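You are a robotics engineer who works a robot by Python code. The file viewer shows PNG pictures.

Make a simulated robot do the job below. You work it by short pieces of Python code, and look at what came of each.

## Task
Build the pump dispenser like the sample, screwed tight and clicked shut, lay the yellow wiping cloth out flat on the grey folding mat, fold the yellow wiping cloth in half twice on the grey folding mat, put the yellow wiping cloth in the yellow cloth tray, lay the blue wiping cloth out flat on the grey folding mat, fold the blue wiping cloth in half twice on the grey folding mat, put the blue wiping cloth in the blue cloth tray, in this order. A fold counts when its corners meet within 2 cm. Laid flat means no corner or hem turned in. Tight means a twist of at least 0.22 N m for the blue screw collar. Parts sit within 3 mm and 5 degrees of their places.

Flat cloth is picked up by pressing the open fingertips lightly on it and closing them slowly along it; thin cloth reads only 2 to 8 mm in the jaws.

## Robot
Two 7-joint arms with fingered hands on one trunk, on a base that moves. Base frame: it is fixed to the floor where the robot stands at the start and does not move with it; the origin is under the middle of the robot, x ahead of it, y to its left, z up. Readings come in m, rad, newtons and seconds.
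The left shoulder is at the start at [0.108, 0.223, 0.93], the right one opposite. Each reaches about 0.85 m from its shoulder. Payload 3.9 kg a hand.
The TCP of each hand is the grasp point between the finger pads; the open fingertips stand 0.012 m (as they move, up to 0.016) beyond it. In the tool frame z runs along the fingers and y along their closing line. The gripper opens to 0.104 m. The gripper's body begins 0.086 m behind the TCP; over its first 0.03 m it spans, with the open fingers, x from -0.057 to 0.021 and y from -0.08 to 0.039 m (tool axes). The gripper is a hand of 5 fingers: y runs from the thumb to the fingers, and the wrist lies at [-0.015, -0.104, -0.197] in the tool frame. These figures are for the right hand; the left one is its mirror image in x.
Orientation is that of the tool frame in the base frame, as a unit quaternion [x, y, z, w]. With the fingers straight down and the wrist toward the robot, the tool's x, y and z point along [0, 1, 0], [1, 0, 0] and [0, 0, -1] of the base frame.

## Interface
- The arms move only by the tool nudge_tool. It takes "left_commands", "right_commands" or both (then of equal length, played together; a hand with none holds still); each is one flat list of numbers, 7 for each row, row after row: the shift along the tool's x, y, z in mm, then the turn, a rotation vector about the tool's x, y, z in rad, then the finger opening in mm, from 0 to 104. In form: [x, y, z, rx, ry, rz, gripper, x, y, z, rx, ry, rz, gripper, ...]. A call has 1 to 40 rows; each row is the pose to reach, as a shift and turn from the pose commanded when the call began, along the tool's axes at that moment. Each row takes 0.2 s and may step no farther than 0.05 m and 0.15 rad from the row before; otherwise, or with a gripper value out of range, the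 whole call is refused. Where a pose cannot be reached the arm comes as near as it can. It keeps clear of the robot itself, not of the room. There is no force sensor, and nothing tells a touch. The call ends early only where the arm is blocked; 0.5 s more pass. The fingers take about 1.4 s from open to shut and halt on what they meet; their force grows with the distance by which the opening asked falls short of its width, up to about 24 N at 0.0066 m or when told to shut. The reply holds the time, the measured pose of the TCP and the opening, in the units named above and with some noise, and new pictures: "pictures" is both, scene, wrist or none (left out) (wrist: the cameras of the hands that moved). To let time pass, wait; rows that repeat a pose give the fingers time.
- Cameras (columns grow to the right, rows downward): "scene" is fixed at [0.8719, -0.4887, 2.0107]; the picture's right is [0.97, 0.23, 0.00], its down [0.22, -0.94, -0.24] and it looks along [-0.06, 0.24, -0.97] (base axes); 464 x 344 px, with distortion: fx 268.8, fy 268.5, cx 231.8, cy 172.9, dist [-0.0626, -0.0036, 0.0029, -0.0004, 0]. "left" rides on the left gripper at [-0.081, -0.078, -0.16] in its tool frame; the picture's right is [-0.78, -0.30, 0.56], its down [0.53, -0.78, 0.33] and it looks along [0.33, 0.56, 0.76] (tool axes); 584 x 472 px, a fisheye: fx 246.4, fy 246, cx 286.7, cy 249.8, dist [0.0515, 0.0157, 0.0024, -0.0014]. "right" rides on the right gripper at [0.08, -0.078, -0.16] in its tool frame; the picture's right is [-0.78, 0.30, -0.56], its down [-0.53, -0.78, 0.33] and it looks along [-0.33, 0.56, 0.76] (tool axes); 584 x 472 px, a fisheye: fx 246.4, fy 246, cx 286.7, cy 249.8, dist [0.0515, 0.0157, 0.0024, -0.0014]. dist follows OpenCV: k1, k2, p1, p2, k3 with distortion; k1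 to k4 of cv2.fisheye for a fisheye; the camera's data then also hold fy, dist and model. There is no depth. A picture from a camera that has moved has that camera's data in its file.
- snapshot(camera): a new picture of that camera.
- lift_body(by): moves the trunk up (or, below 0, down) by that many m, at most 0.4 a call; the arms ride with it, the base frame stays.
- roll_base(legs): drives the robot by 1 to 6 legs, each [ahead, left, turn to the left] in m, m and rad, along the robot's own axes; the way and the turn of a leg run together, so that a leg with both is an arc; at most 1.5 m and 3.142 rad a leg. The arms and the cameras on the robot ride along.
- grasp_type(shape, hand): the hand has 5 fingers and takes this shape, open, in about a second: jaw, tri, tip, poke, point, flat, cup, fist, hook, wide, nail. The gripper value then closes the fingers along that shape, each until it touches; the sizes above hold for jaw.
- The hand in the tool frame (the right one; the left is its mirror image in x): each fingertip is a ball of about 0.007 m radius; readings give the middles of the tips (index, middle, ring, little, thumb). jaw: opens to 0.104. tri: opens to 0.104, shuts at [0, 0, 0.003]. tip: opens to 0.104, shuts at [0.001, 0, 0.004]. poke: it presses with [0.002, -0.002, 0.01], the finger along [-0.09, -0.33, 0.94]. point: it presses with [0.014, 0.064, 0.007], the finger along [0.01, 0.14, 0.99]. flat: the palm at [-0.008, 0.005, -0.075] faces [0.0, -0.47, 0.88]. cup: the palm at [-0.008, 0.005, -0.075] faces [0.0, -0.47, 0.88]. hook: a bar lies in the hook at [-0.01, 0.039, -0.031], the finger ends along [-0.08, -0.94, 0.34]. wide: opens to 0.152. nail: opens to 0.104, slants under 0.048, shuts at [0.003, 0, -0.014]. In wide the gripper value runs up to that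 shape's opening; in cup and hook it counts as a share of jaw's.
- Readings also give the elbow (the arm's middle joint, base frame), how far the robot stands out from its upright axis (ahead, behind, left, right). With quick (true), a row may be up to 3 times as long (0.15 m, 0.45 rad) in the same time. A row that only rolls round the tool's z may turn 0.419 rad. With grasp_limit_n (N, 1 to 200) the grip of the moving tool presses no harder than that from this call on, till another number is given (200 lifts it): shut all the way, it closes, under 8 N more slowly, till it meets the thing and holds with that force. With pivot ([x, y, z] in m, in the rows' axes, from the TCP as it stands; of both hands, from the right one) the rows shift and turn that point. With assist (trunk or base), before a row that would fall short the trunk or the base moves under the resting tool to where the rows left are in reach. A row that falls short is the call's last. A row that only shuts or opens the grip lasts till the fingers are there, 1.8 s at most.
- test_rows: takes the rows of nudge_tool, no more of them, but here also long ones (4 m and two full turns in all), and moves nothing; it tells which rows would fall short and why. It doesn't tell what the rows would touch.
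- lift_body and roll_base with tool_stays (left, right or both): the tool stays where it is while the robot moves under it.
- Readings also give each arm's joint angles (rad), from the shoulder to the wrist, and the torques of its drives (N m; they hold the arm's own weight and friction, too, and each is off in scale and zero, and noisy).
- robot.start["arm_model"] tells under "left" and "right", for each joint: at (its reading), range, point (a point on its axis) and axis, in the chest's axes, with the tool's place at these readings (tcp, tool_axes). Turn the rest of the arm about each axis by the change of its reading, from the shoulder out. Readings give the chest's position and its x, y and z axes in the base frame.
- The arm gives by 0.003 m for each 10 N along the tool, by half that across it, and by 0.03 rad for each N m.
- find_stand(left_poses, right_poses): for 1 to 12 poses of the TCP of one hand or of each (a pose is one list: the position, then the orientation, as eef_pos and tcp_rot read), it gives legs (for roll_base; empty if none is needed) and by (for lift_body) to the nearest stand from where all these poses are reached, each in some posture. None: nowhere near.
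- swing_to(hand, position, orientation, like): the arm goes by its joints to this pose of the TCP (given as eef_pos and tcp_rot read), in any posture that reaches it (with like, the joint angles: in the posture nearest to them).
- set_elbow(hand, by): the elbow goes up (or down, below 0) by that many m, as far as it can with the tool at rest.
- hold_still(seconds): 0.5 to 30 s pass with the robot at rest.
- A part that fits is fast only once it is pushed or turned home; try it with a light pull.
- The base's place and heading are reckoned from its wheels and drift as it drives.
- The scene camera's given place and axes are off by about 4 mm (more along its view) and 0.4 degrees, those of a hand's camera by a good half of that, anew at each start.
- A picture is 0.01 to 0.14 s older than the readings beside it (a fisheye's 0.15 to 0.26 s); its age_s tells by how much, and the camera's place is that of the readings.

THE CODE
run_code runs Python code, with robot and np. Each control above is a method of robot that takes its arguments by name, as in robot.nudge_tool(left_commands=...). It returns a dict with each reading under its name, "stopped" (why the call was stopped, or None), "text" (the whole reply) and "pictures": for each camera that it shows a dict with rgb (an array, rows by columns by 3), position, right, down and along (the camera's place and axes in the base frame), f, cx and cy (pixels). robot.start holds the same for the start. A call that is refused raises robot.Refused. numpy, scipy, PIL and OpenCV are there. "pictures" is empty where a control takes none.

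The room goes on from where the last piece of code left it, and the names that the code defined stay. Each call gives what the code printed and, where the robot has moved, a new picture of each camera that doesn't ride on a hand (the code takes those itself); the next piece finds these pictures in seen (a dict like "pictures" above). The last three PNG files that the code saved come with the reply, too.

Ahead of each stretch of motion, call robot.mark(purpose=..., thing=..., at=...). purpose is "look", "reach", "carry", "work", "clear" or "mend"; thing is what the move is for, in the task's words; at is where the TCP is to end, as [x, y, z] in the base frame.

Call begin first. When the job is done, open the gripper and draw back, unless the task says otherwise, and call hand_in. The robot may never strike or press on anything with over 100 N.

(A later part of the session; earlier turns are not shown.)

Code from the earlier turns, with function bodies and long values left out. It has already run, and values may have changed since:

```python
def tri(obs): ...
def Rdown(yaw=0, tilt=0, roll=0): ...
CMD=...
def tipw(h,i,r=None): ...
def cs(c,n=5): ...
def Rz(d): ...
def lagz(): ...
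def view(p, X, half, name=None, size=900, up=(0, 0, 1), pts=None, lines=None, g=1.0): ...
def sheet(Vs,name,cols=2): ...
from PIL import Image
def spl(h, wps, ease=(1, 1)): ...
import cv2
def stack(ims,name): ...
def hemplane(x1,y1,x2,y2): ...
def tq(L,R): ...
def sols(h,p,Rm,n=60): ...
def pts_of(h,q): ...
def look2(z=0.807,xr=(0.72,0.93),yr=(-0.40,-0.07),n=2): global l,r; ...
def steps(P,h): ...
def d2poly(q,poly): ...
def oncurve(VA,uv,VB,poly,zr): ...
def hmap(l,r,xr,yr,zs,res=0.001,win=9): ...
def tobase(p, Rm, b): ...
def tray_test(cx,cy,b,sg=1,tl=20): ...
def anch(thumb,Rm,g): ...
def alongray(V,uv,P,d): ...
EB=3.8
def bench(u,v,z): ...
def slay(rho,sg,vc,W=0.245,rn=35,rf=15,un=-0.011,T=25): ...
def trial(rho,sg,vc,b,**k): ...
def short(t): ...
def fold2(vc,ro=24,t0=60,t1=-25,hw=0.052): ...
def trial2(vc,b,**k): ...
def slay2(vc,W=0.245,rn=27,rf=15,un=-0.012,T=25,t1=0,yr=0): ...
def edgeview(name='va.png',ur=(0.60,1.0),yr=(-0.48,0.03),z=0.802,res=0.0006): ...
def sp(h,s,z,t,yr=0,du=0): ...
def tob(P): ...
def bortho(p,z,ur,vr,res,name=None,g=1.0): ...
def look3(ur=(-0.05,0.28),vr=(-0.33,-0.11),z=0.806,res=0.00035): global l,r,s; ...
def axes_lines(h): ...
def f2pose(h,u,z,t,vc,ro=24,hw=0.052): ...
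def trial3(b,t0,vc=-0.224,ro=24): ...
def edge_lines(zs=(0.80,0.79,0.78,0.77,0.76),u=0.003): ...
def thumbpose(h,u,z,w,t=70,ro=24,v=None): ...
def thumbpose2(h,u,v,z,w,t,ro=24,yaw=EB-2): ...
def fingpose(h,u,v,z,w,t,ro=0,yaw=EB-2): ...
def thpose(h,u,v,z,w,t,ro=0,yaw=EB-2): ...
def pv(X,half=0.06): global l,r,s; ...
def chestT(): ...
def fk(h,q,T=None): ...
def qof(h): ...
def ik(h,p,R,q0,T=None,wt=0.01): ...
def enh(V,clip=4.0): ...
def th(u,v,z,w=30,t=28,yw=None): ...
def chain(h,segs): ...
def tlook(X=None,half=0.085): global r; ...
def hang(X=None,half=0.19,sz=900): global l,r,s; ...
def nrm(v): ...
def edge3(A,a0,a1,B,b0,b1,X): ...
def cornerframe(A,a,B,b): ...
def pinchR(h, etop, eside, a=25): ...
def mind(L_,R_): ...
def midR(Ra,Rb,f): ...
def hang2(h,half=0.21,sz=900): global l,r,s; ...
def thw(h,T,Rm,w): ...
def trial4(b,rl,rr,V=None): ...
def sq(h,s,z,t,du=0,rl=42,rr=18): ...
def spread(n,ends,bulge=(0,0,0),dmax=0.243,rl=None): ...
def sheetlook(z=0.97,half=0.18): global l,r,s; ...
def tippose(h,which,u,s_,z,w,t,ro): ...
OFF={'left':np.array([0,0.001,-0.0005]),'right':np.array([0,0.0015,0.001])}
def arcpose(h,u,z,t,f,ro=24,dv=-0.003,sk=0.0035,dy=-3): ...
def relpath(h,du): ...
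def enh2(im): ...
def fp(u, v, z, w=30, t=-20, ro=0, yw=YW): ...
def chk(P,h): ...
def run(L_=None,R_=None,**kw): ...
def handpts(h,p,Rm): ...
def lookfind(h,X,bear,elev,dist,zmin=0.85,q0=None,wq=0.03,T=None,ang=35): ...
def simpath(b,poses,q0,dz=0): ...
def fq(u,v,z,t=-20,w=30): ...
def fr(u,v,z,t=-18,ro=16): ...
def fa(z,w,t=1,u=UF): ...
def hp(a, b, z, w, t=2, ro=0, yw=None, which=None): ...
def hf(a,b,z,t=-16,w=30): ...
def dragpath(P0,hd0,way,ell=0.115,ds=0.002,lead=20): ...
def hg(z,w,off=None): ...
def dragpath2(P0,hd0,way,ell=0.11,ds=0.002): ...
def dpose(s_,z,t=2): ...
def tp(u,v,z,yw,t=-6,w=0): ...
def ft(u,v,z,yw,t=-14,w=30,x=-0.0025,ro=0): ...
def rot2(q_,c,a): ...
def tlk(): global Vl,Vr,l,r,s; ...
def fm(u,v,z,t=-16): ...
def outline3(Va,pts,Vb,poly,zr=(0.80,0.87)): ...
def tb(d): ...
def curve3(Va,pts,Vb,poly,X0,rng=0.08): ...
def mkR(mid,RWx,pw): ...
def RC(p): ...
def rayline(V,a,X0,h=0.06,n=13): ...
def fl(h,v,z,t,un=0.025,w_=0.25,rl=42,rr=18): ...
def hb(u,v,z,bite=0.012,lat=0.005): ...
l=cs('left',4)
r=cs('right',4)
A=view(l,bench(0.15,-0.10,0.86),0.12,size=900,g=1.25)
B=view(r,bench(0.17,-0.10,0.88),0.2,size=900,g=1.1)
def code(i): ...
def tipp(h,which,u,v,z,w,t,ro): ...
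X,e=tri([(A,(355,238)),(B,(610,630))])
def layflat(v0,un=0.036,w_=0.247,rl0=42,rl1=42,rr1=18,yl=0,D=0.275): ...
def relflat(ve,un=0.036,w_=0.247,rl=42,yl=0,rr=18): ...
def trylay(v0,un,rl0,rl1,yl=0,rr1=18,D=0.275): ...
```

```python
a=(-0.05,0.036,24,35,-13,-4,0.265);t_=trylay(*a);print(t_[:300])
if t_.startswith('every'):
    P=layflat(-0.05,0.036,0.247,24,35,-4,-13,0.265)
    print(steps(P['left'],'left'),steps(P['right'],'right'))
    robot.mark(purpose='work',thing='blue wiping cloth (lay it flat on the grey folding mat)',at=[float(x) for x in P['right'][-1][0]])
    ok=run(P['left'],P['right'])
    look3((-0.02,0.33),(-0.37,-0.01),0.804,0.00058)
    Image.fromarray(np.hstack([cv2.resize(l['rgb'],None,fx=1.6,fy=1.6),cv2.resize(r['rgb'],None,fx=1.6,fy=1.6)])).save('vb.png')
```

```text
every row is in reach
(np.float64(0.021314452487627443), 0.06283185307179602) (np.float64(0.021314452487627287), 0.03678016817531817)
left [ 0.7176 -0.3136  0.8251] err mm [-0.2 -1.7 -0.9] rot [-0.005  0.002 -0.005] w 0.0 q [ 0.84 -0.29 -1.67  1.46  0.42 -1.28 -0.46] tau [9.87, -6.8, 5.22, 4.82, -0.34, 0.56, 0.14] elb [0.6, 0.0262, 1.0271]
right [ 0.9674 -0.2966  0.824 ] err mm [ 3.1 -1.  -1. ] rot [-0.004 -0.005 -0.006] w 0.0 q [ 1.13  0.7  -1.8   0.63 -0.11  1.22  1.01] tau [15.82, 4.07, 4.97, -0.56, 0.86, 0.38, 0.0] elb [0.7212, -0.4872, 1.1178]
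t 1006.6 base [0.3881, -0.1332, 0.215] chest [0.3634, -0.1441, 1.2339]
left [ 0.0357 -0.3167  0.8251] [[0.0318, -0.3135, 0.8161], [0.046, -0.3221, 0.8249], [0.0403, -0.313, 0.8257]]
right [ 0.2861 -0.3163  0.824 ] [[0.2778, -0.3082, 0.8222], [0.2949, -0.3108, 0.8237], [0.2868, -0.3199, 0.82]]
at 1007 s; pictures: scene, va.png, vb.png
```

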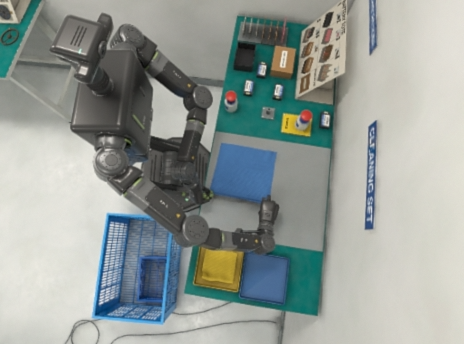

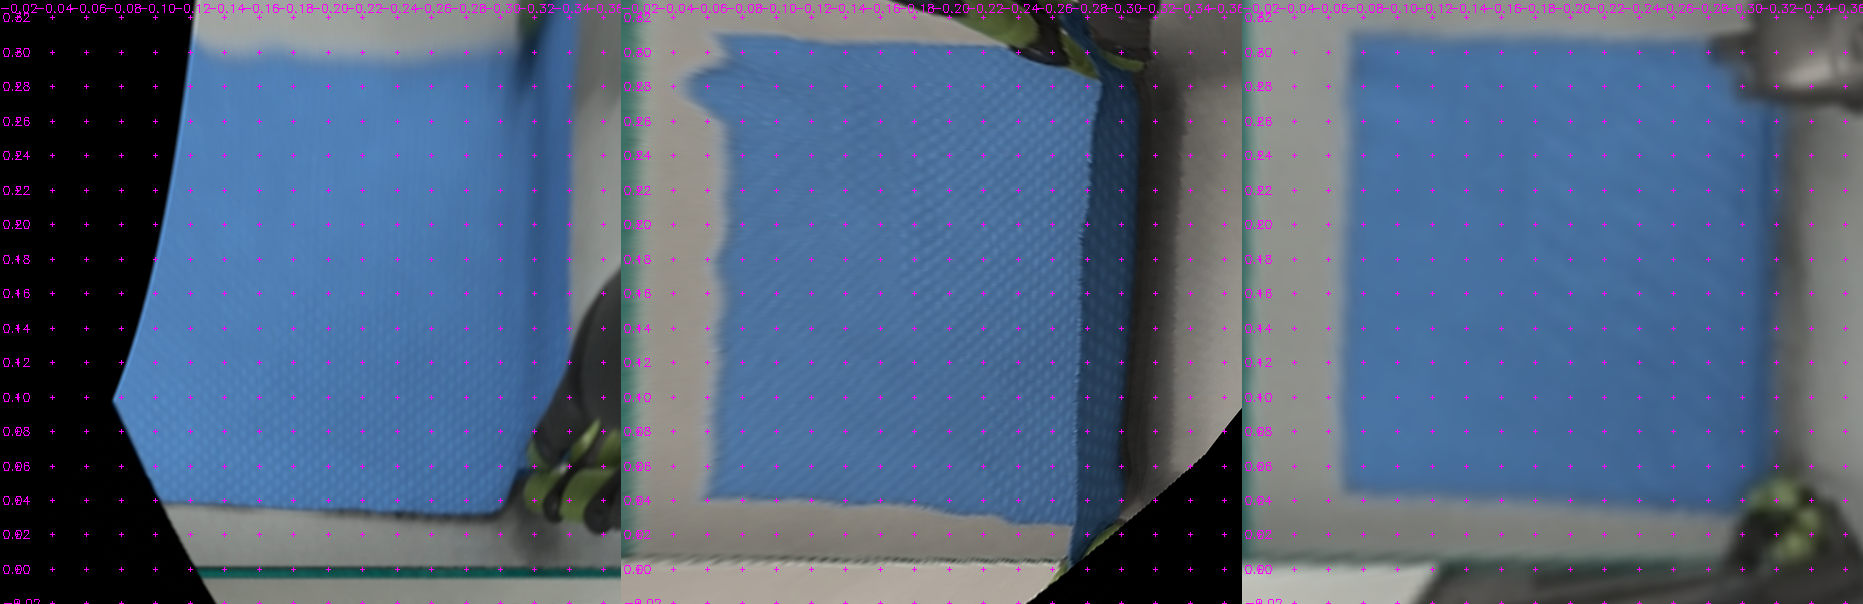

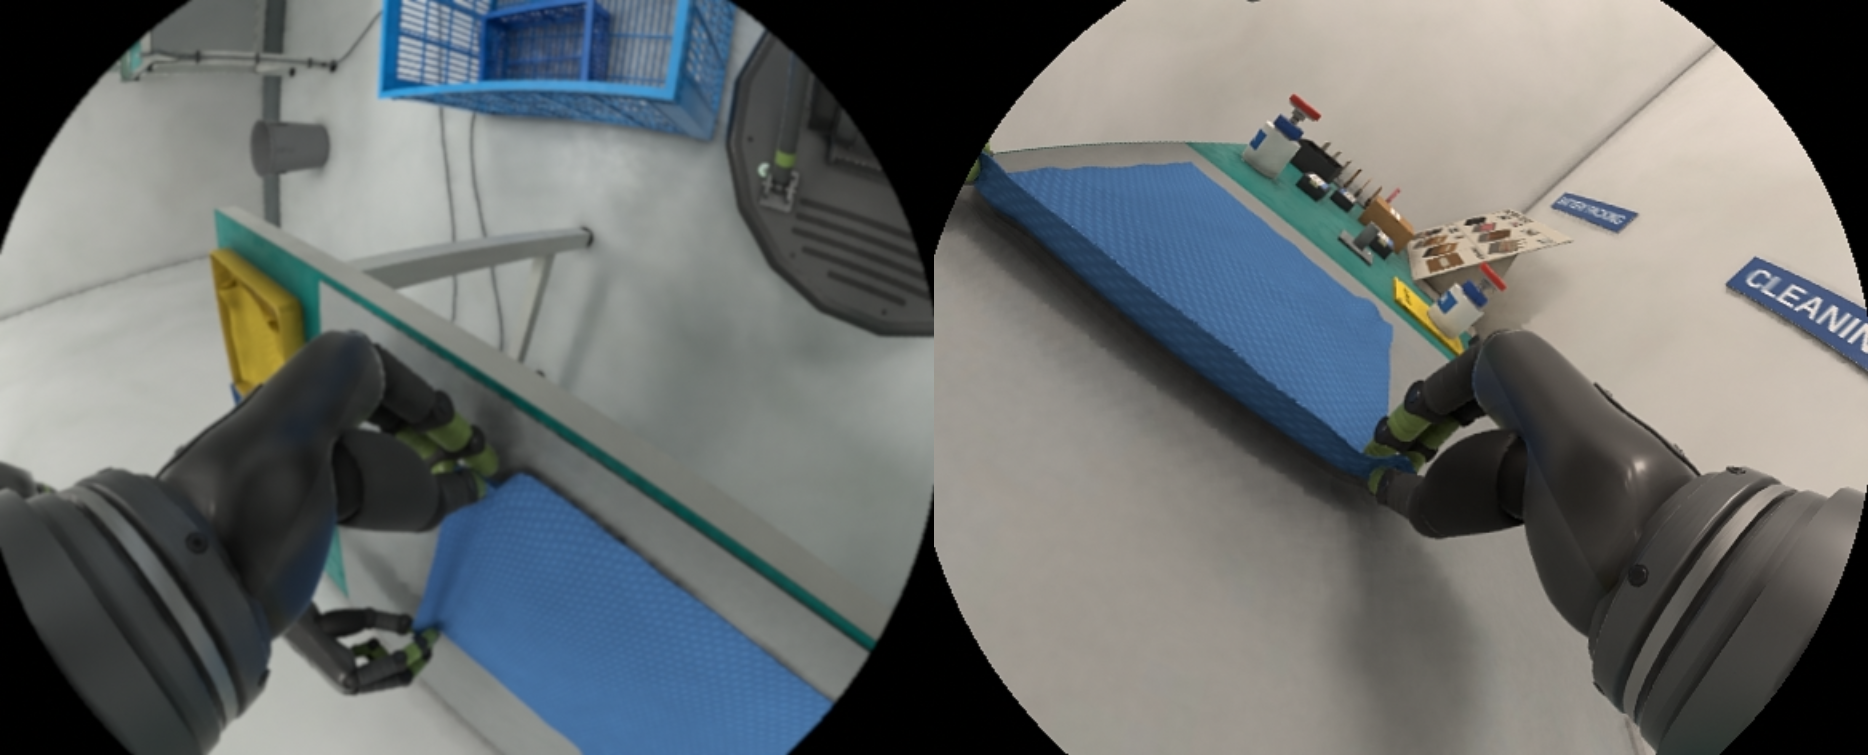

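```python
Q=relflat(-0.315,0.036,0.247,35,-13,-4)
print(steps(Q['left'],'left'),steps(Q['right'],'right'))
robot.mark(purpose='clear',thing='blue wiping cloth',at=[float(x) for x in Q['right'][-1][0]])
ok=run(Q['left'],Q['right'])
look3((-0.02,0.33),(-0.37,-0.01),0.804,0.00058)
Image.fromarray(np.hstack([cv2.resize(l['rgb'],None,fx=1.6,fy=1.6),cv2.resize(r['rgb'],None,fx=1.6,fy=1.6)])).save('vb.png')
```

```text
(np.float64(0.022108014687143494), 0.0889848919692403) (np.float64(0.019344587354392383), 0.0880343503945715)
left [ 0.7144 -0.3535  0.9026] err mm [ 0.1 -0.1 -0.1] rot [-0.003 -0.001  0.002] w 0.0291 q [ 0.94 -0.18 -1.52  1.61  0.69 -1.01 -0.33] tau [11.25, -6.17, 6.34, 3.87, -0.08, 0.9, 0.14] elb [0.62, 0.0661, 1.0461]
right [ 0.9589 -0.3568  0.9038] err mm [ 1.3 -1.7 -0.2] rot [-0.004 -0.011 -0.   ] w 0.029 q [ 1.66  0.97 -2.14  1.28 -0.63  0.84  1.49] tau [14.22, -0.36, 7.09, -1.12, 0.69, 0.01, 0.03] elb [0.6966, -0.5614, 1.2393]
t 1010.3 base [0.3881, -0.1332, 0.215] chest [0.3632, -0.1436, 1.2335]
left [ 0.0299 -0.3563  0.9026] [[0.0188, -0.3769, 0.8959], [0.0341, -0.3798, 0.9032], [0.036, -0.3345, 0.9]]
right [ 0.2736 -0.3758  0.9038] [[0.2648, -0.3535, 0.8985], [0.2835, -0.3536, 0.9008], [0.2742, -0.3993, 0.9012]]
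at 1010 s; pictures: scene, va.png, vb.png
```

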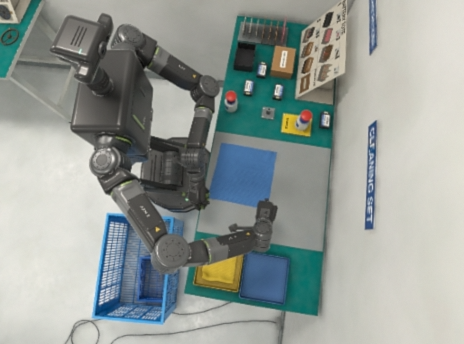

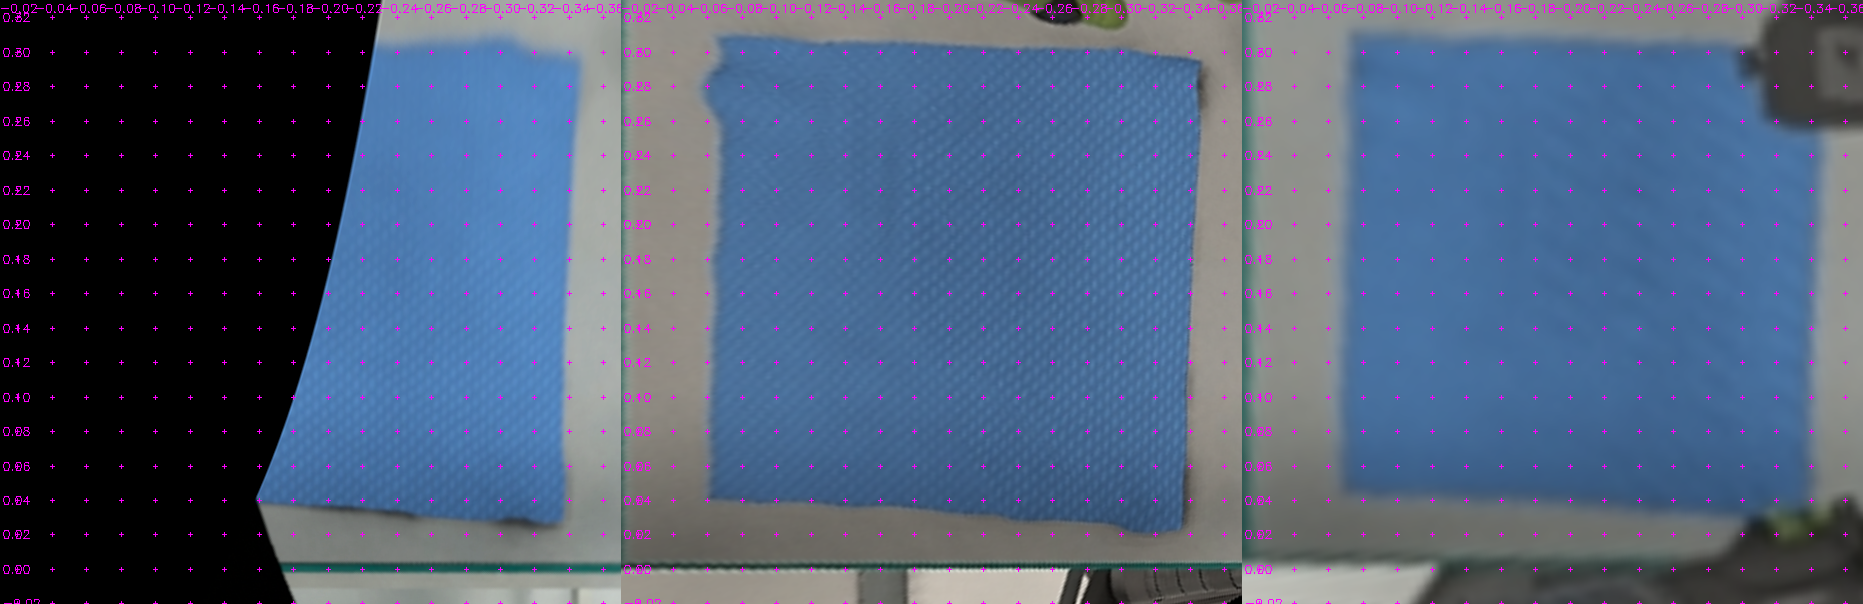

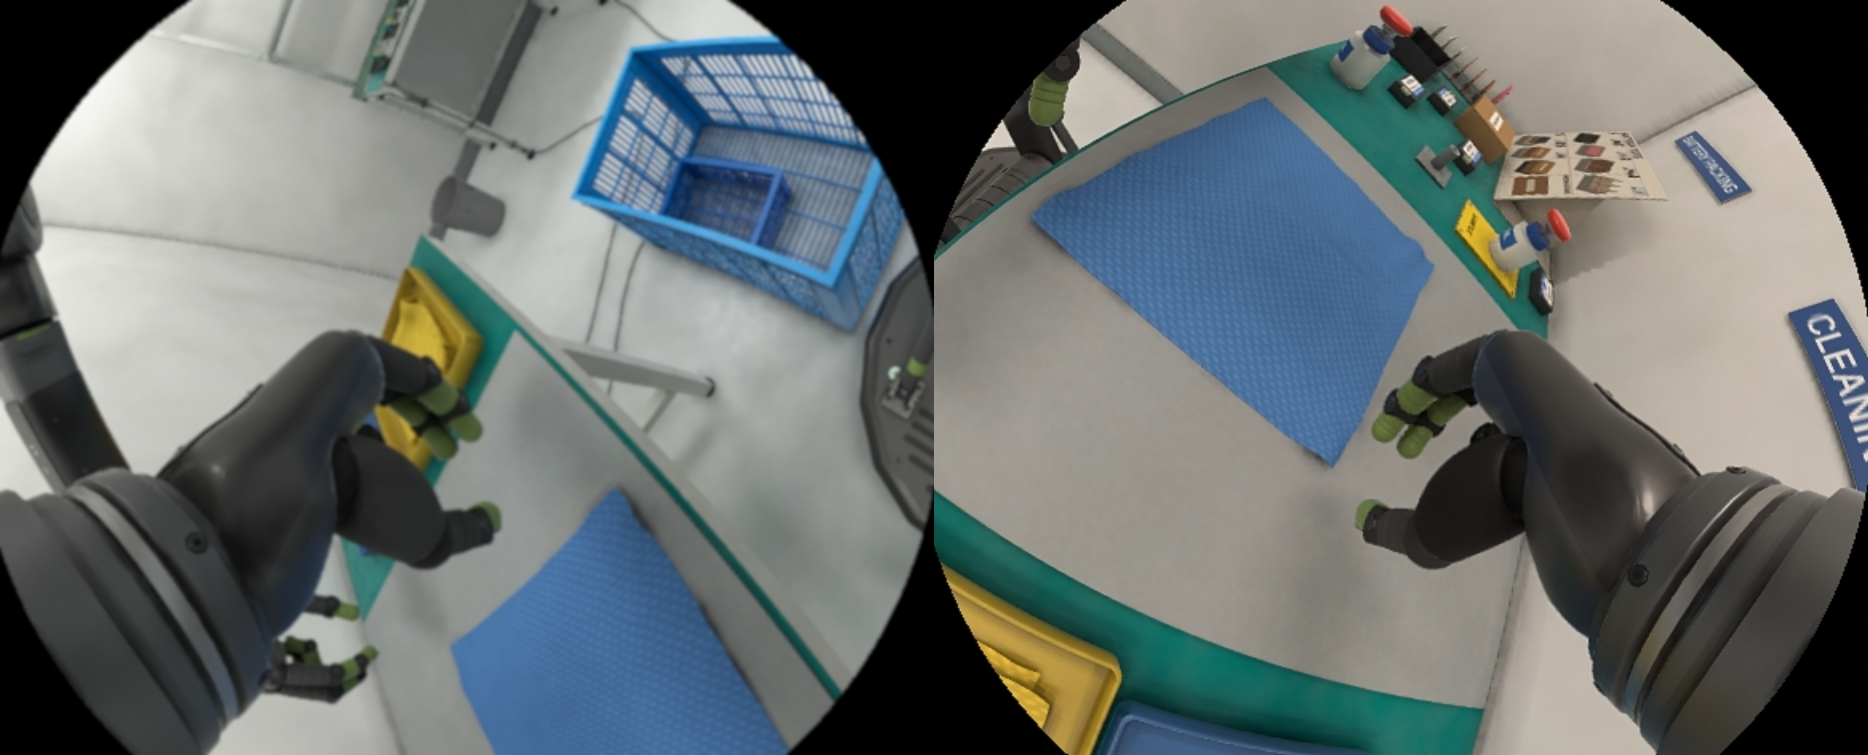

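```python
l=cs('left',6);r=cs('right',6);s=cs('scene',8)
Image.fromarray(np.hstack([bortho(r,0.804,(0.0,0.10),(-0.36,-0.04),0.0002),])).save('va.png')
Image.fromarray(bortho(s,0.804,(0.0,0.10),(-0.36,-0.04),0.0002)).save('vb.png')
def fp2(h,u,v,z,w=100,t=40,ro=-3):
    sn=1 if h=='left' else -1;Rm=Rdown(EB,t,-sn*ro)
    return bench(u,v,z)-Rm@[sn*0.0025,(w/2000+0.007),0.0035]+OFF[h],Rm,w
VD={'left':-0.085,'right':-0.313};UD={'left':0.073,'right':0.059}
P={}
for h in VD:
    a=fp2(h,0.035,VD[h],0.915,92,30)
    pm=bench(0.0,-0.22,0.925) if h=='left' else bench(0.14,-0.36,0.925)
    P[h]=spl(h,[(pm,midR(CMD[h][1],a[1],0.5),60,7),(*a,7),(*fp2(h,UD[h]-0.008,VD[h],0.85),4),(*fp2(h,UD[h],VD[h],0.822),3)])
    print(h,steps(P[h],h))
    print([np.round(tob(p+Rm@[0,-g/2000-0.007,0.003]),3)[[0,2]].tolist() for p,Rm,g in P[h][8:]])
print(mind(P['left'],P['right']))
VH={'left':-0.078,'right':-0.320}
ext={h:P[h]+[list(fp2(h,0.005,VD[h],0.81))]+[list(thumbpose(h,u,z,w,68)) for u,z,w in ((-0.028,0.761,50),(-0.0095,0.762,50),(-0.0125,0.80,0))]+[list(arcpose(h,*a)) for a in ((-0.006,0.832,58,0.05),(0.035,0.882,33,0.25),(0.07,0.98,15,0.25),(0.12,1.09,0,0.25))] for h in P}
print(tq(ext['left'],ext['right'])[:400])
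```

```text
left (np.float64(0.02525543634191522), 0.1271056521322945)
[[-0.032, 0.902], [-0.039, 0.896], [-0.045, 0.889], [-0.05, 0.881], [-0.054, 0.872], [-0.057, 0.863], [-0.052, 0.847], [-0.042, 0.823], [-0.031, 0.797], [-0.023, 0.778], [-0.019, 0.765], [-0.016, 0.755], [-0.015, 0.75]]
right (np.float64(0.03073026246461792), 0.115547113188122)
[[0.058, 0.904], [0.025, 0.898], [-0.005, 0.89], [-0.031, 0.882], [-0.049, 0.872], [-0.057, 0.862], [-0.054, 0.846], [-0.049, 0.822], [-0.042, 0.797], [-0.037, 0.777], [-0.033, 0.765], [-0.03, 0.754], [-0.029, 0.749]]
[0.199 0.189 0.178 0.169 0.164 0.162 0.162 0.163 0.167 0.147 0.119 0.093 0.07  0.047 0.047 0.047 0.048 0.049 0.049 0.049 0.049]
left hand would fall short: row 10, 11, 12, 13, 14, 15 (row 10: the arm would meet the robot's body; short by 0.018 m and 0.087 rad; another posture of the arm reaches the last pose; with assist the robot looks for a place from which the rows are in reach)
at 1010 s; pictures: scene, va.png, vb.png
```

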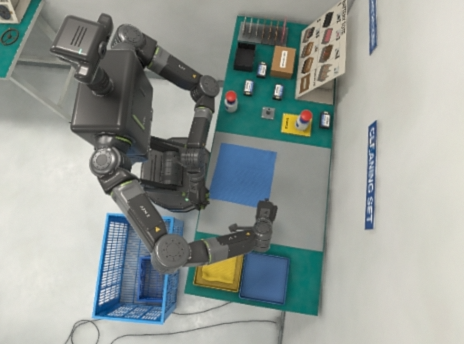

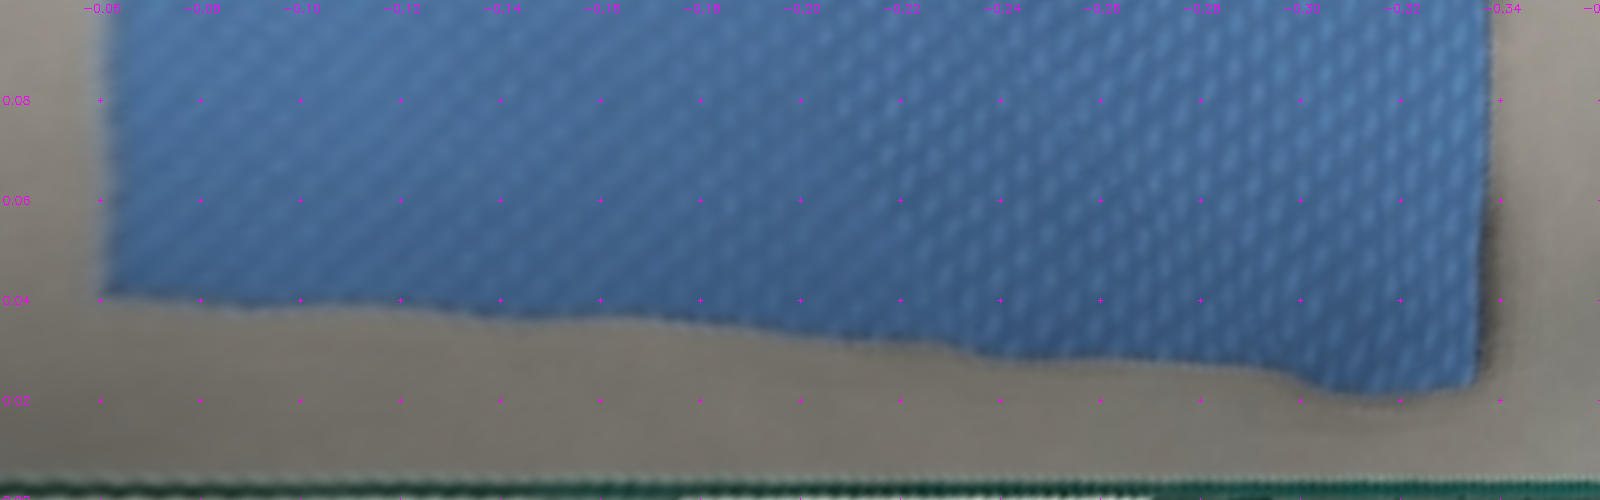

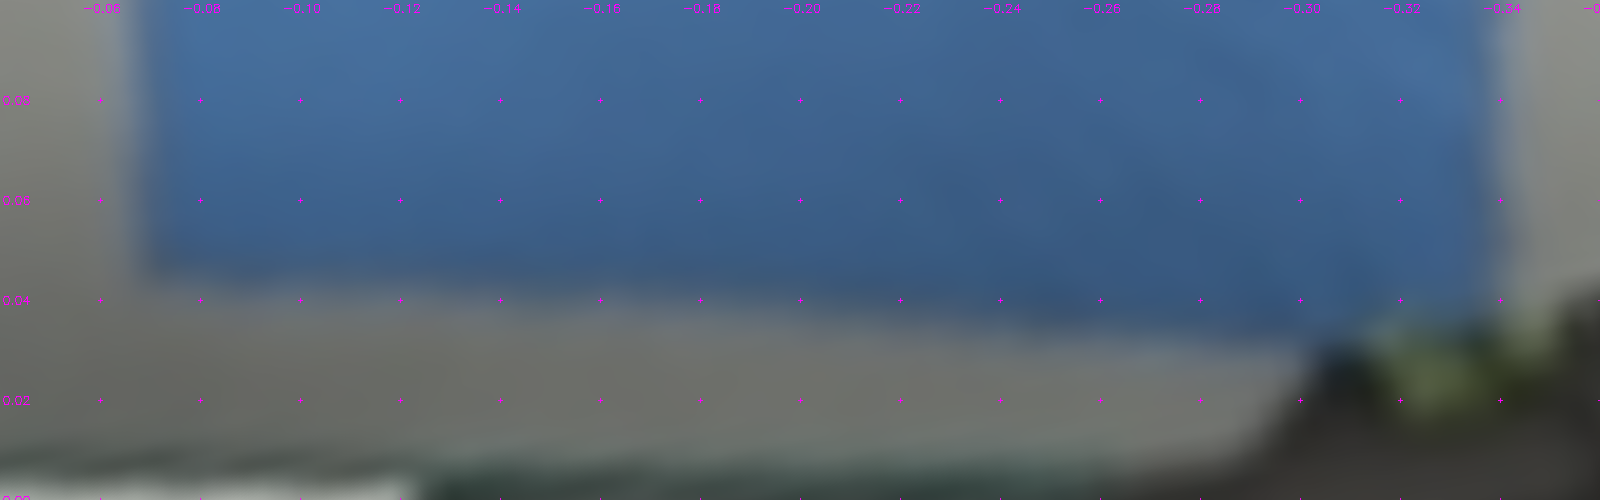

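```python
def fp2(h,u,v,z,w=100,t=40,ro=-3,toe=16):
    sn=1 if h=='left' else -1;Rm=Rdown(EB-sn*toe,t,-sn*ro)
    return bench(u,v,z)-Rm@[sn*0.0025,(w/2000+0.007),0.0035]+OFF[h],Rm,w
VD={'left':-0.086,'right':-0.314};UD={'left':0.073,'right':0.060}
P={}
for h in VD:
    a=fp2(h,0.035,VD[h],0.915,92,28,0)
    pm=bench(0.01,-0.22,0.925) if h=='left' else bench(0.14,-0.37,0.925)
    P[h]=spl(h,[(pm,midR(CMD[h][1],a[1],0.5),60,6),(*a,6),(*fp2(h,UD[h]-0.012,VD[h],0.85,t=37),4),(*fp2(h,UD[h],VD[h],0.822,t=37),3)])
    print(h,steps(P[h],h))
    print([np.round(tob(p+Rm@[0,-g/2000-0.007,0.003]),3)[[0,2]].tolist() for p,Rm,g in P[h][8:]])
print(mind(P['left'],P['right']))
ext={h:P[h]+[list(fp2(h,0.005,VD[h],0.81,t=37))]+[list(thumbpose(h,u,z,w,68)) for u,z,w in ((-0.028,0.761,50),(-0.0095,0.762,50),(-0.0125,0.80,0))]+[list(arcpose(h,*a)) for a in ((-0.006,0.832,58,0.05),(0.035,0.882,33,0.25),(0.07,0.98,15,0.25),(0.12,1.09,0,0.25))] for h in P}
print(tq(ext['left'],ext['right'])[:400])
```

```text
left (np.float64(0.032314486704868535), 0.12705007760967302)
[[-0.033, 0.894], [-0.043, 0.886], [-0.05, 0.876], [-0.056, 0.866], [-0.052, 0.85], [-0.044, 0.826], [-0.035, 0.802], [-0.027, 0.782], [-0.022, 0.77], [-0.018, 0.76], [-0.015, 0.754]]
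right (np.float64(0.03532449651847795), 0.1118385102264063)
[[0.013, 0.896], [-0.02, 0.887], [-0.045, 0.877], [-0.056, 0.866], [-0.054, 0.849], [-0.05, 0.826], [-0.045, 0.801], [-0.04, 0.782], [-0.036, 0.769], [-0.031, 0.759], [-0.028, 0.754]]
[0.2   0.192 0.186 0.186 0.192 0.198 0.203 0.211 0.222 0.212 0.196 0.176 0.174 0.171 0.169 0.166 0.166 0.166 0.166]
right hand would fall short: row 10, 11, 12, 26, 27 (row 10: joint 4 at its end (1 is at the shoulder); short by 0.009 m and 0.035 rad; another posture of the arm reaches the last pose; with assist the robot looks for a place from which the rows are in reach)
at 1010 s; pictures: scene
```

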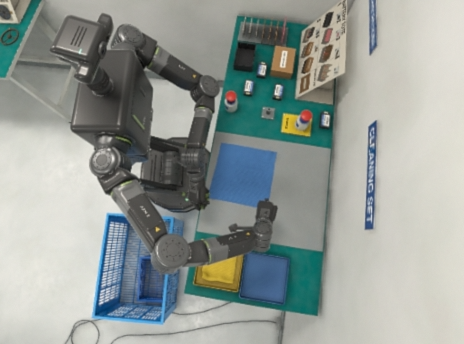

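```python
P={}
for h in VD:
    a=fp2(h,0.058,VD[h],0.885,92,27,0)
    pm=bench(0.02,-0.22,0.915) if h=='left' else bench(0.15,-0.36,0.90)
    P[h]=spl(h,[(pm,midR(CMD[h][1],a[1],0.5),60,6),(*a,6),(*fp2(h,UD[h]-0.006,VD[h],0.846,t=36),3),(*fp2(h,UD[h],VD[h],0.821,t=37),3)])
    print(h,steps(P[h],h))
    print([np.round(tob(p+Rm@[0,-g/2000-0.007,0.003]),3)[[0,2]].tolist() for p,Rm,g in P[h][7:]])
ext={h:P[h]+[list(fp2(h,0.005,VD[h],0.81,t=37))]+[list(thumbpose(h,u,z,w,68)) for u,z,w in ((-0.028,0.761,50),(-0.0095,0.762,50),(-0.0125,0.80,0))]+[list(arcpose(h,*a)) for a in ((-0.006,0.832,58,0.05),(0.035,0.882,33,0.25),(0.11,0.98,12,0.25),(0.19,1.09,0,0.25))] for h in P}
t_=tq(ext['left'],ext['right']);print(t_[:400])
if tq(P['left'],P['right']).startswith('every'):
    robot.mark(purpose='reach',thing='near corners of the blue wiping cloth',at=[float(x) for x in P['right'][-1][0]])
    ok=run(P['left'],P['right'])
    look3((-0.05,0.12),(-0.37,-0.03),0.804,0.00055)
    Image.fromarray(np.hstack([cv2.resize(l['rgb'],None,fx=1.6,fy=1.6),cv2.resize(r['rgb'],None,fx=1.6,fy=1.6)])).save('vb.png')
    for h in P: print(h,[np.round(tob(tipw(h,i)),4).tolist() for i in (2,3)])
```

```text
left (np.float64(0.032937563180670586), 0.12701304019076962)
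[[-0.009, 0.888], [-0.016, 0.877], [-0.023, 0.865], [-0.029, 0.851], [-0.034, 0.838], [-0.031, 0.82], [-0.027, 0.798], [-0.023, 0.78], [-0.02, 0.768], [-0.017, 0.759], [-0.015, 0.753]]
right (np.float64(0.03153244614116674), 0.11149049852238983)
[[0.067, 0.877], [0.032, 0.869], [0.002, 0.859], [-0.022, 0.849], [-0.034, 0.837], [-0.035, 0.82], [-0.036, 0.798], [-0.036, 0.779], [-0.034, 0.768], [-0.031, 0.758], [-0.028, 0.753]]
every row is in reach
left [ 0.6926 -0.0737  0.79  ] err mm [ 0.1 -0.7 -0.2] rot [ 0.    -0.002 -0.002] w 0.0969 q [-0.01  0.48 -1.16  1.92 -1.11 -0.8   1.4 ] tau [2.93, 0.58, 1.67, 7.18, -0.82, 0.24, 0.09] elb [0.3243, 0.22, 0.9377]
right [ 0.699  -0.3226  0.7877] err mm [ 3.   0.3 -1.7] rot [-0.003 -0.004  0.   ] w 0.0982 q [-0.83  0.31 -0.01  2.06 -2.26 -0.12  2.44] tau [-3.28, 2.83, 2.42, 6.57, -0.07, -0.97, 0.06] elb [0.2576, -0.4926, 1.0126]
t 1017.9 base [0.3881, -0.1332, 0.215] chest [0.3586, -0.1412, 1.2342]
left [ 0.0266 -0.0756  0.79  ] [[0.0698, -0.0973, 0.8203], [0.0748, -0.0809, 0.8216], [-0.016, -0.0628, 0.7544]]
right [ 0.0165 -0.3244  0.7877] [[0.0596, -0.3036, 0.8167], [0.0649, -0.3199, 0.8192], [-0.0258, -0.3372, 0.7511]]
left [[-0.006, -0.0435, 0.8314], [-0.0067, -0.0317, 0.8363]]
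right [[-0.015, -0.3567, 0.8279], [-0.0179, -0.3683, 0.8338]]
at 1018 s; pictures: scene, va.png, vb.png
```

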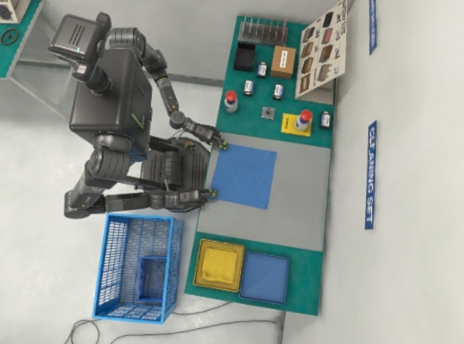

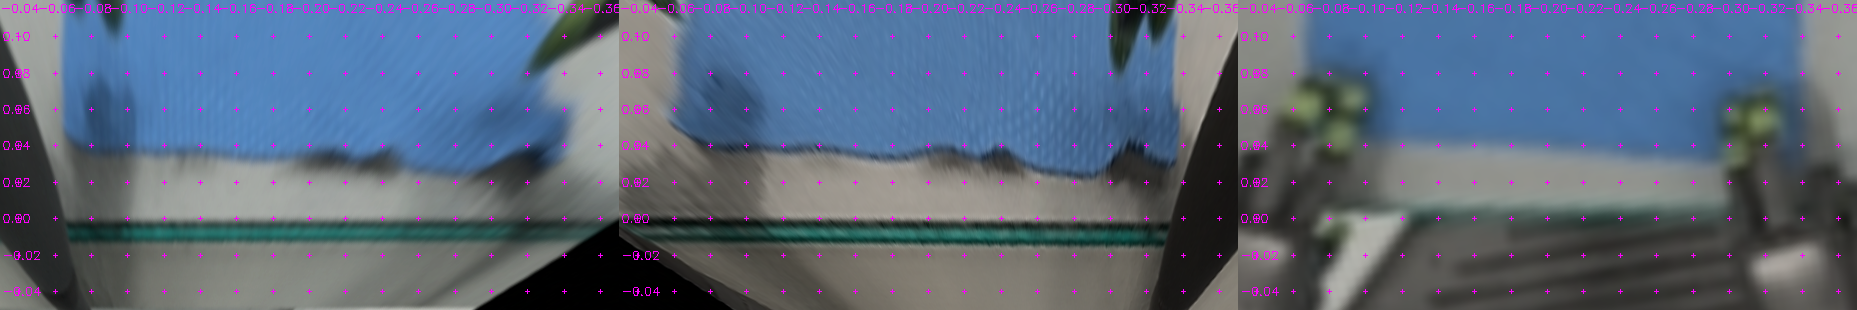

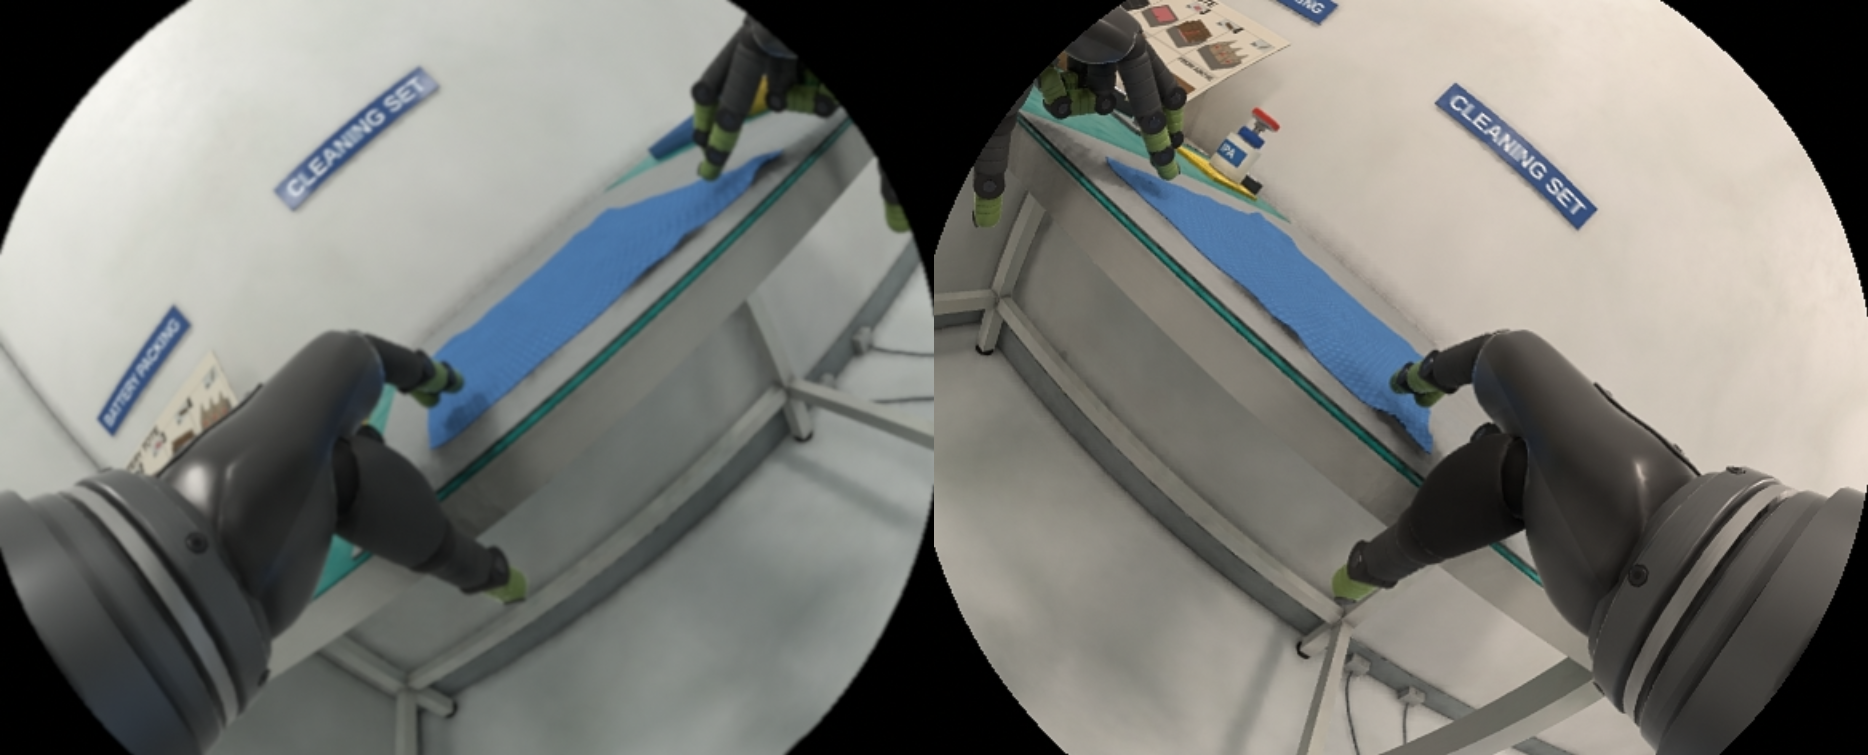

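```python
RO={'left':1,'right':4};ZC={'left':0.8103,'right':0.8130};UE={'left':0.0065,'right':0.006}
robot.mark(purpose='work',thing='blue wiping cloth (draw its hem over the edge)',at=[float(x) for x in fp2('right',0.006,VD['right'],0.813,t=37)[0]])
P={h:spl(h,[(*fp2(h,UD[h],VD[h],ZC[h],t=37,ro=RO[h]),3)]) for h in VD}
ok=run(P['left'],P['right'])
for h in P: print(h,[np.round(tob(tipw(h,i)),4).tolist() for i in (0,1,2,3,4)])
zz=[ (tipw(h,0)[2]+tipw(h,1)[2])/2 for h in VD];print(zz)
if ok and max(zz)<0.8122:
    P={h:spl(h,[(*fp2(h,UE[h],VD[h],ZC[h],t=37,ro=RO[h]),8)]) for h in VD}
    ok=run(P['left'],P['right'])
    look3((-0.05,0.12),(-0.37,-0.03),0.804,0.00055)
    A=view(l,bench(-0.01,-0.10,0.795),0.07,size=900,g=1.2);B=view(r,bench(-0.01,-0.30,0.795),0.07,size=900,g=1.2);sheet([A,B],'vb.png')
```

```text
left [ 0.6912 -0.0733  0.7801] err mm [-1.2 -0.5  0.5] rot [-0.002 -0.002  0.003] w 0.0966 q [-0.    0.51 -1.15  1.89 -1.13 -0.72  1.5 ] tau [2.76, 2.41, 1.73, 5.52, -0.24, -0.35, 0.12] elb [0.3287, 0.2287, 0.9418]
right [ 0.6991 -0.3238  0.781 ] err mm [ 3.1 -0.4 -0.6] rot [-0.002 -0.01  -0.004] w 0.0982 q [-0.81  0.52 -0.1   2.   -2.19 -0.23  2.59] tau [-3.45, 4.36, 3.09, 4.56, 0.11, -0.45, 0.05] elb [0.2914, -0.5492, 1.0259]
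t 1019.0 base [0.3881, -0.1332, 0.215] chest [0.3581, -0.1412, 1.2343]
left [[0.0681, -0.0967, 0.8109], [0.0737, -0.0805, 0.8112], [-0.0055, -0.0395, 0.8201], [-0.0057, -0.0274, 0.8243], [-0.0181, -0.0636, 0.744]]
right [[0.0588, -0.3046, 0.8111], [0.0652, -0.3207, 0.8119], [-0.0117, -0.3637, 0.8185], [-0.0137, -0.376, 0.8233], [-0.0257, -0.3379, 0.7441]]
[np.float64(0.8110755503445348), np.float64(0.8114882196187642)]
left [ 0.6252 -0.078   0.7796] err mm [-0.9 -0.8 -0. ] rot [-0.004 -0.001  0.001] w 0.0966 q [-0.14  0.57 -1.2   1.96 -1.31 -0.79  1.58] tau [0.79, 2.2, 1.05, 6.76, -0.79, 0.14, 0.13] elb [0.2842, 0.2352, 0.9468]
right [ 0.6447 -0.3279  0.7798] err mm [ 2.6 -0.9 -1.8] rot [-0.    -0.006 -0.002] w 0.0984 q [-0.95  0.58 -0.17  2.02 -2.22 -0.41  2.6 ] tau [-3.49, 4.33, 2.38, 5.72, -0.16, -0.85, 0.09] elb [0.2787, -0.5665, 1.0594]
t 1021.2 base [0.3881, -0.1332, 0.215] chest [0.358, -0.1422, 1.2336]
left [-0.0409 -0.0755  0.7796] [[0.0019, -0.0971, 0.8104], [0.0075, -0.0808, 0.8107], [-0.0843, -0.0639, 0.7435]]
right [-0.038  -0.3261  0.7798] [[0.0053, -0.3049, 0.8117], [0.0107, -0.3211, 0.8106], [-0.0804, -0.3384, 0.743]]
at 1021 s; pictures: scene, va.png, vb.png
```

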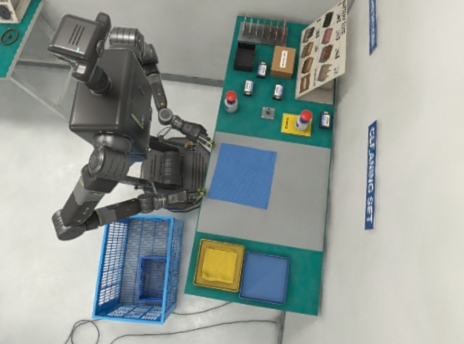

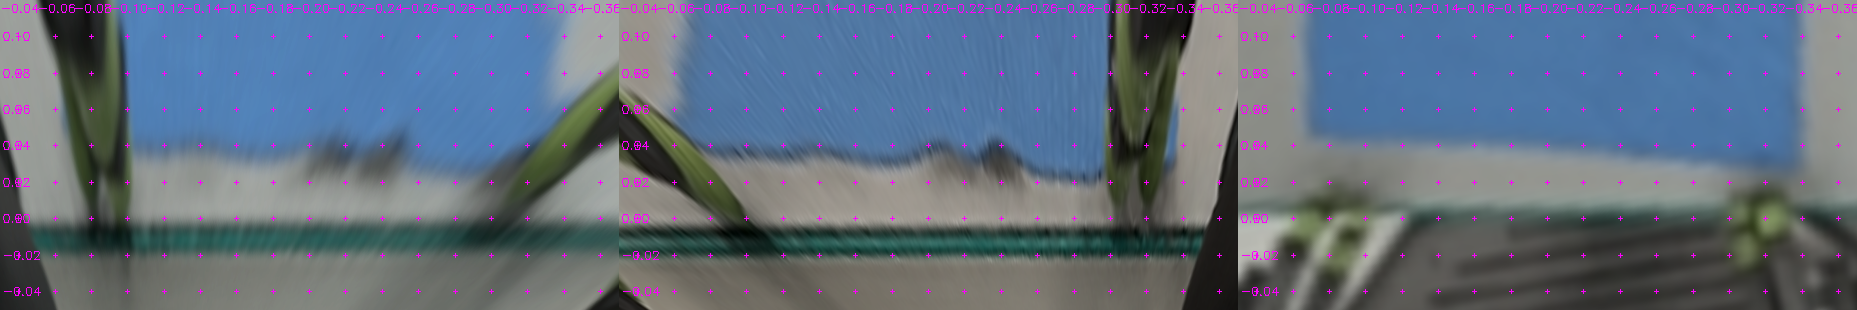

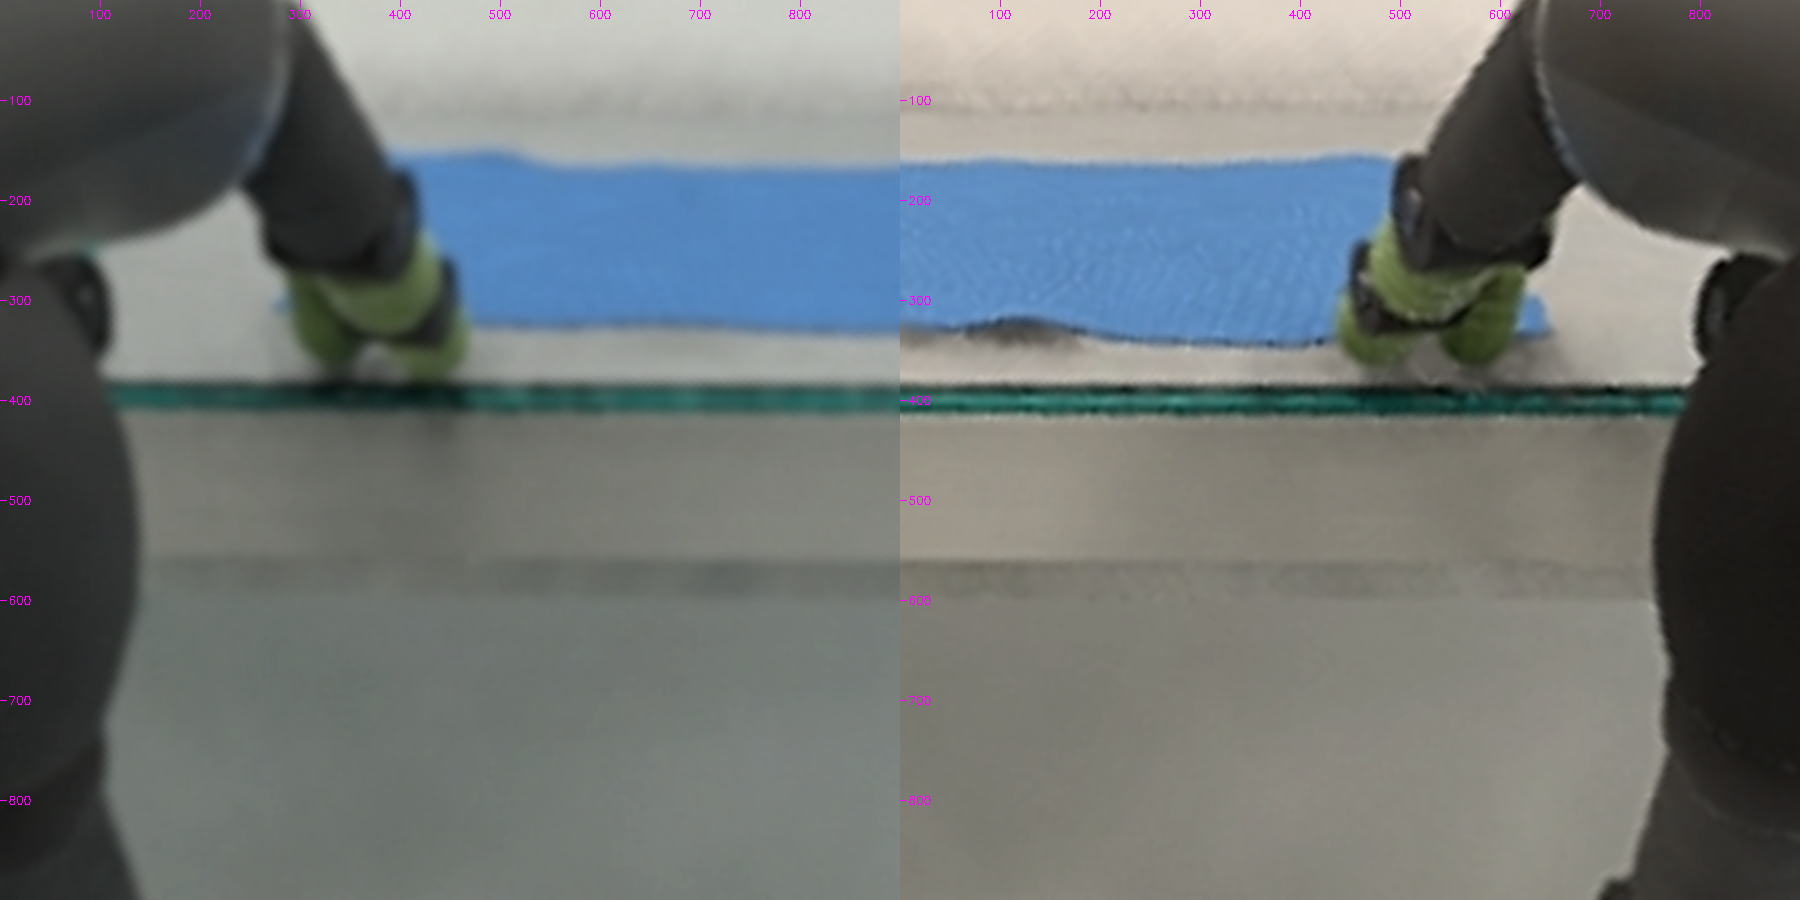

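```python
ZC={'left':0.8060,'right':0.8078}
robot.mark(purpose='mend',thing='blue wiping cloth (draw its hem over the edge, pressing more)',at=[float(x) for x in fp2('right',0.006,VD['right'],0.808,t=37)[0]])
P={h:chain(h,[[(*fp2(h,0.02,VD[h],0.822,t=37,ro=RO[h]),2),(*fp2(h,UD[h]-0.008,VD[h],0.823,t=37,ro=RO[h]),3),(*fp2(h,UD[h],VD[h],0.815,t=37,ro=RO[h]),2),(*fp2(h,UD[h],VD[h],ZC[h],t=37,ro=RO[h]),2)],[(*fp2(h,UD[h]+0.27*(UE[h]-UD[h]),VD[h],ZC[h],t=37,ro=RO[h]),3)]]) for h in VD}
ok=run(P['left'],P['right'])
look3((-0.05,0.12),(-0.37,-0.03),0.804,0.00055)
A=view(l,bench(0.03,-0.10,0.80),0.07,size=900,g=1.2);B=view(r,bench(0.03,-0.30,0.80),0.07,size=900,g=1.2);sheet([A,B],'vb.png')
```

```text
left [ 0.677  -0.0749  0.7763] err mm [ 2.5 -0.9  1. ] rot [-0.003 -0.004  0.004] w 0.0973 q [-0.05  0.52 -1.15  1.9  -1.19 -0.73  1.53] tau [0.14, 1.78, 0.46, 5.0, -0.2, 0.26, 0.08] elb [0.3113, 0.2232, 0.9419]
right [ 0.6852 -0.3238  0.777 ] err mm [3.7 0.6 0.6] rot [ 0.    -0.014 -0.003] w 0.0991 q [-0.83  0.57 -0.16  1.99 -2.13 -0.32  2.55] tau [-3.85, 5.27, 1.79, 4.09, -0.12, -0.27, 0.07] elb [0.2957, -0.5626, 1.0338]
t 1024.1 base [0.3881, -0.1333, 0.215] chest [0.3589, -0.1417, 1.2343]
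left [ 0.011  -0.0758  0.7763] [[0.0546, -0.098, 0.8087], [0.0595, -0.0807, 0.8092], [-0.0323, -0.0643, 0.7401]]
right [ 0.0027 -0.3247  0.777 ] [[0.0449, -0.3024, 0.8101], [0.0531, -0.3197, 0.811], [-0.0394, -0.337, 0.7399]]
at 1024 s; pictures: scene, va.png, vb.png
```

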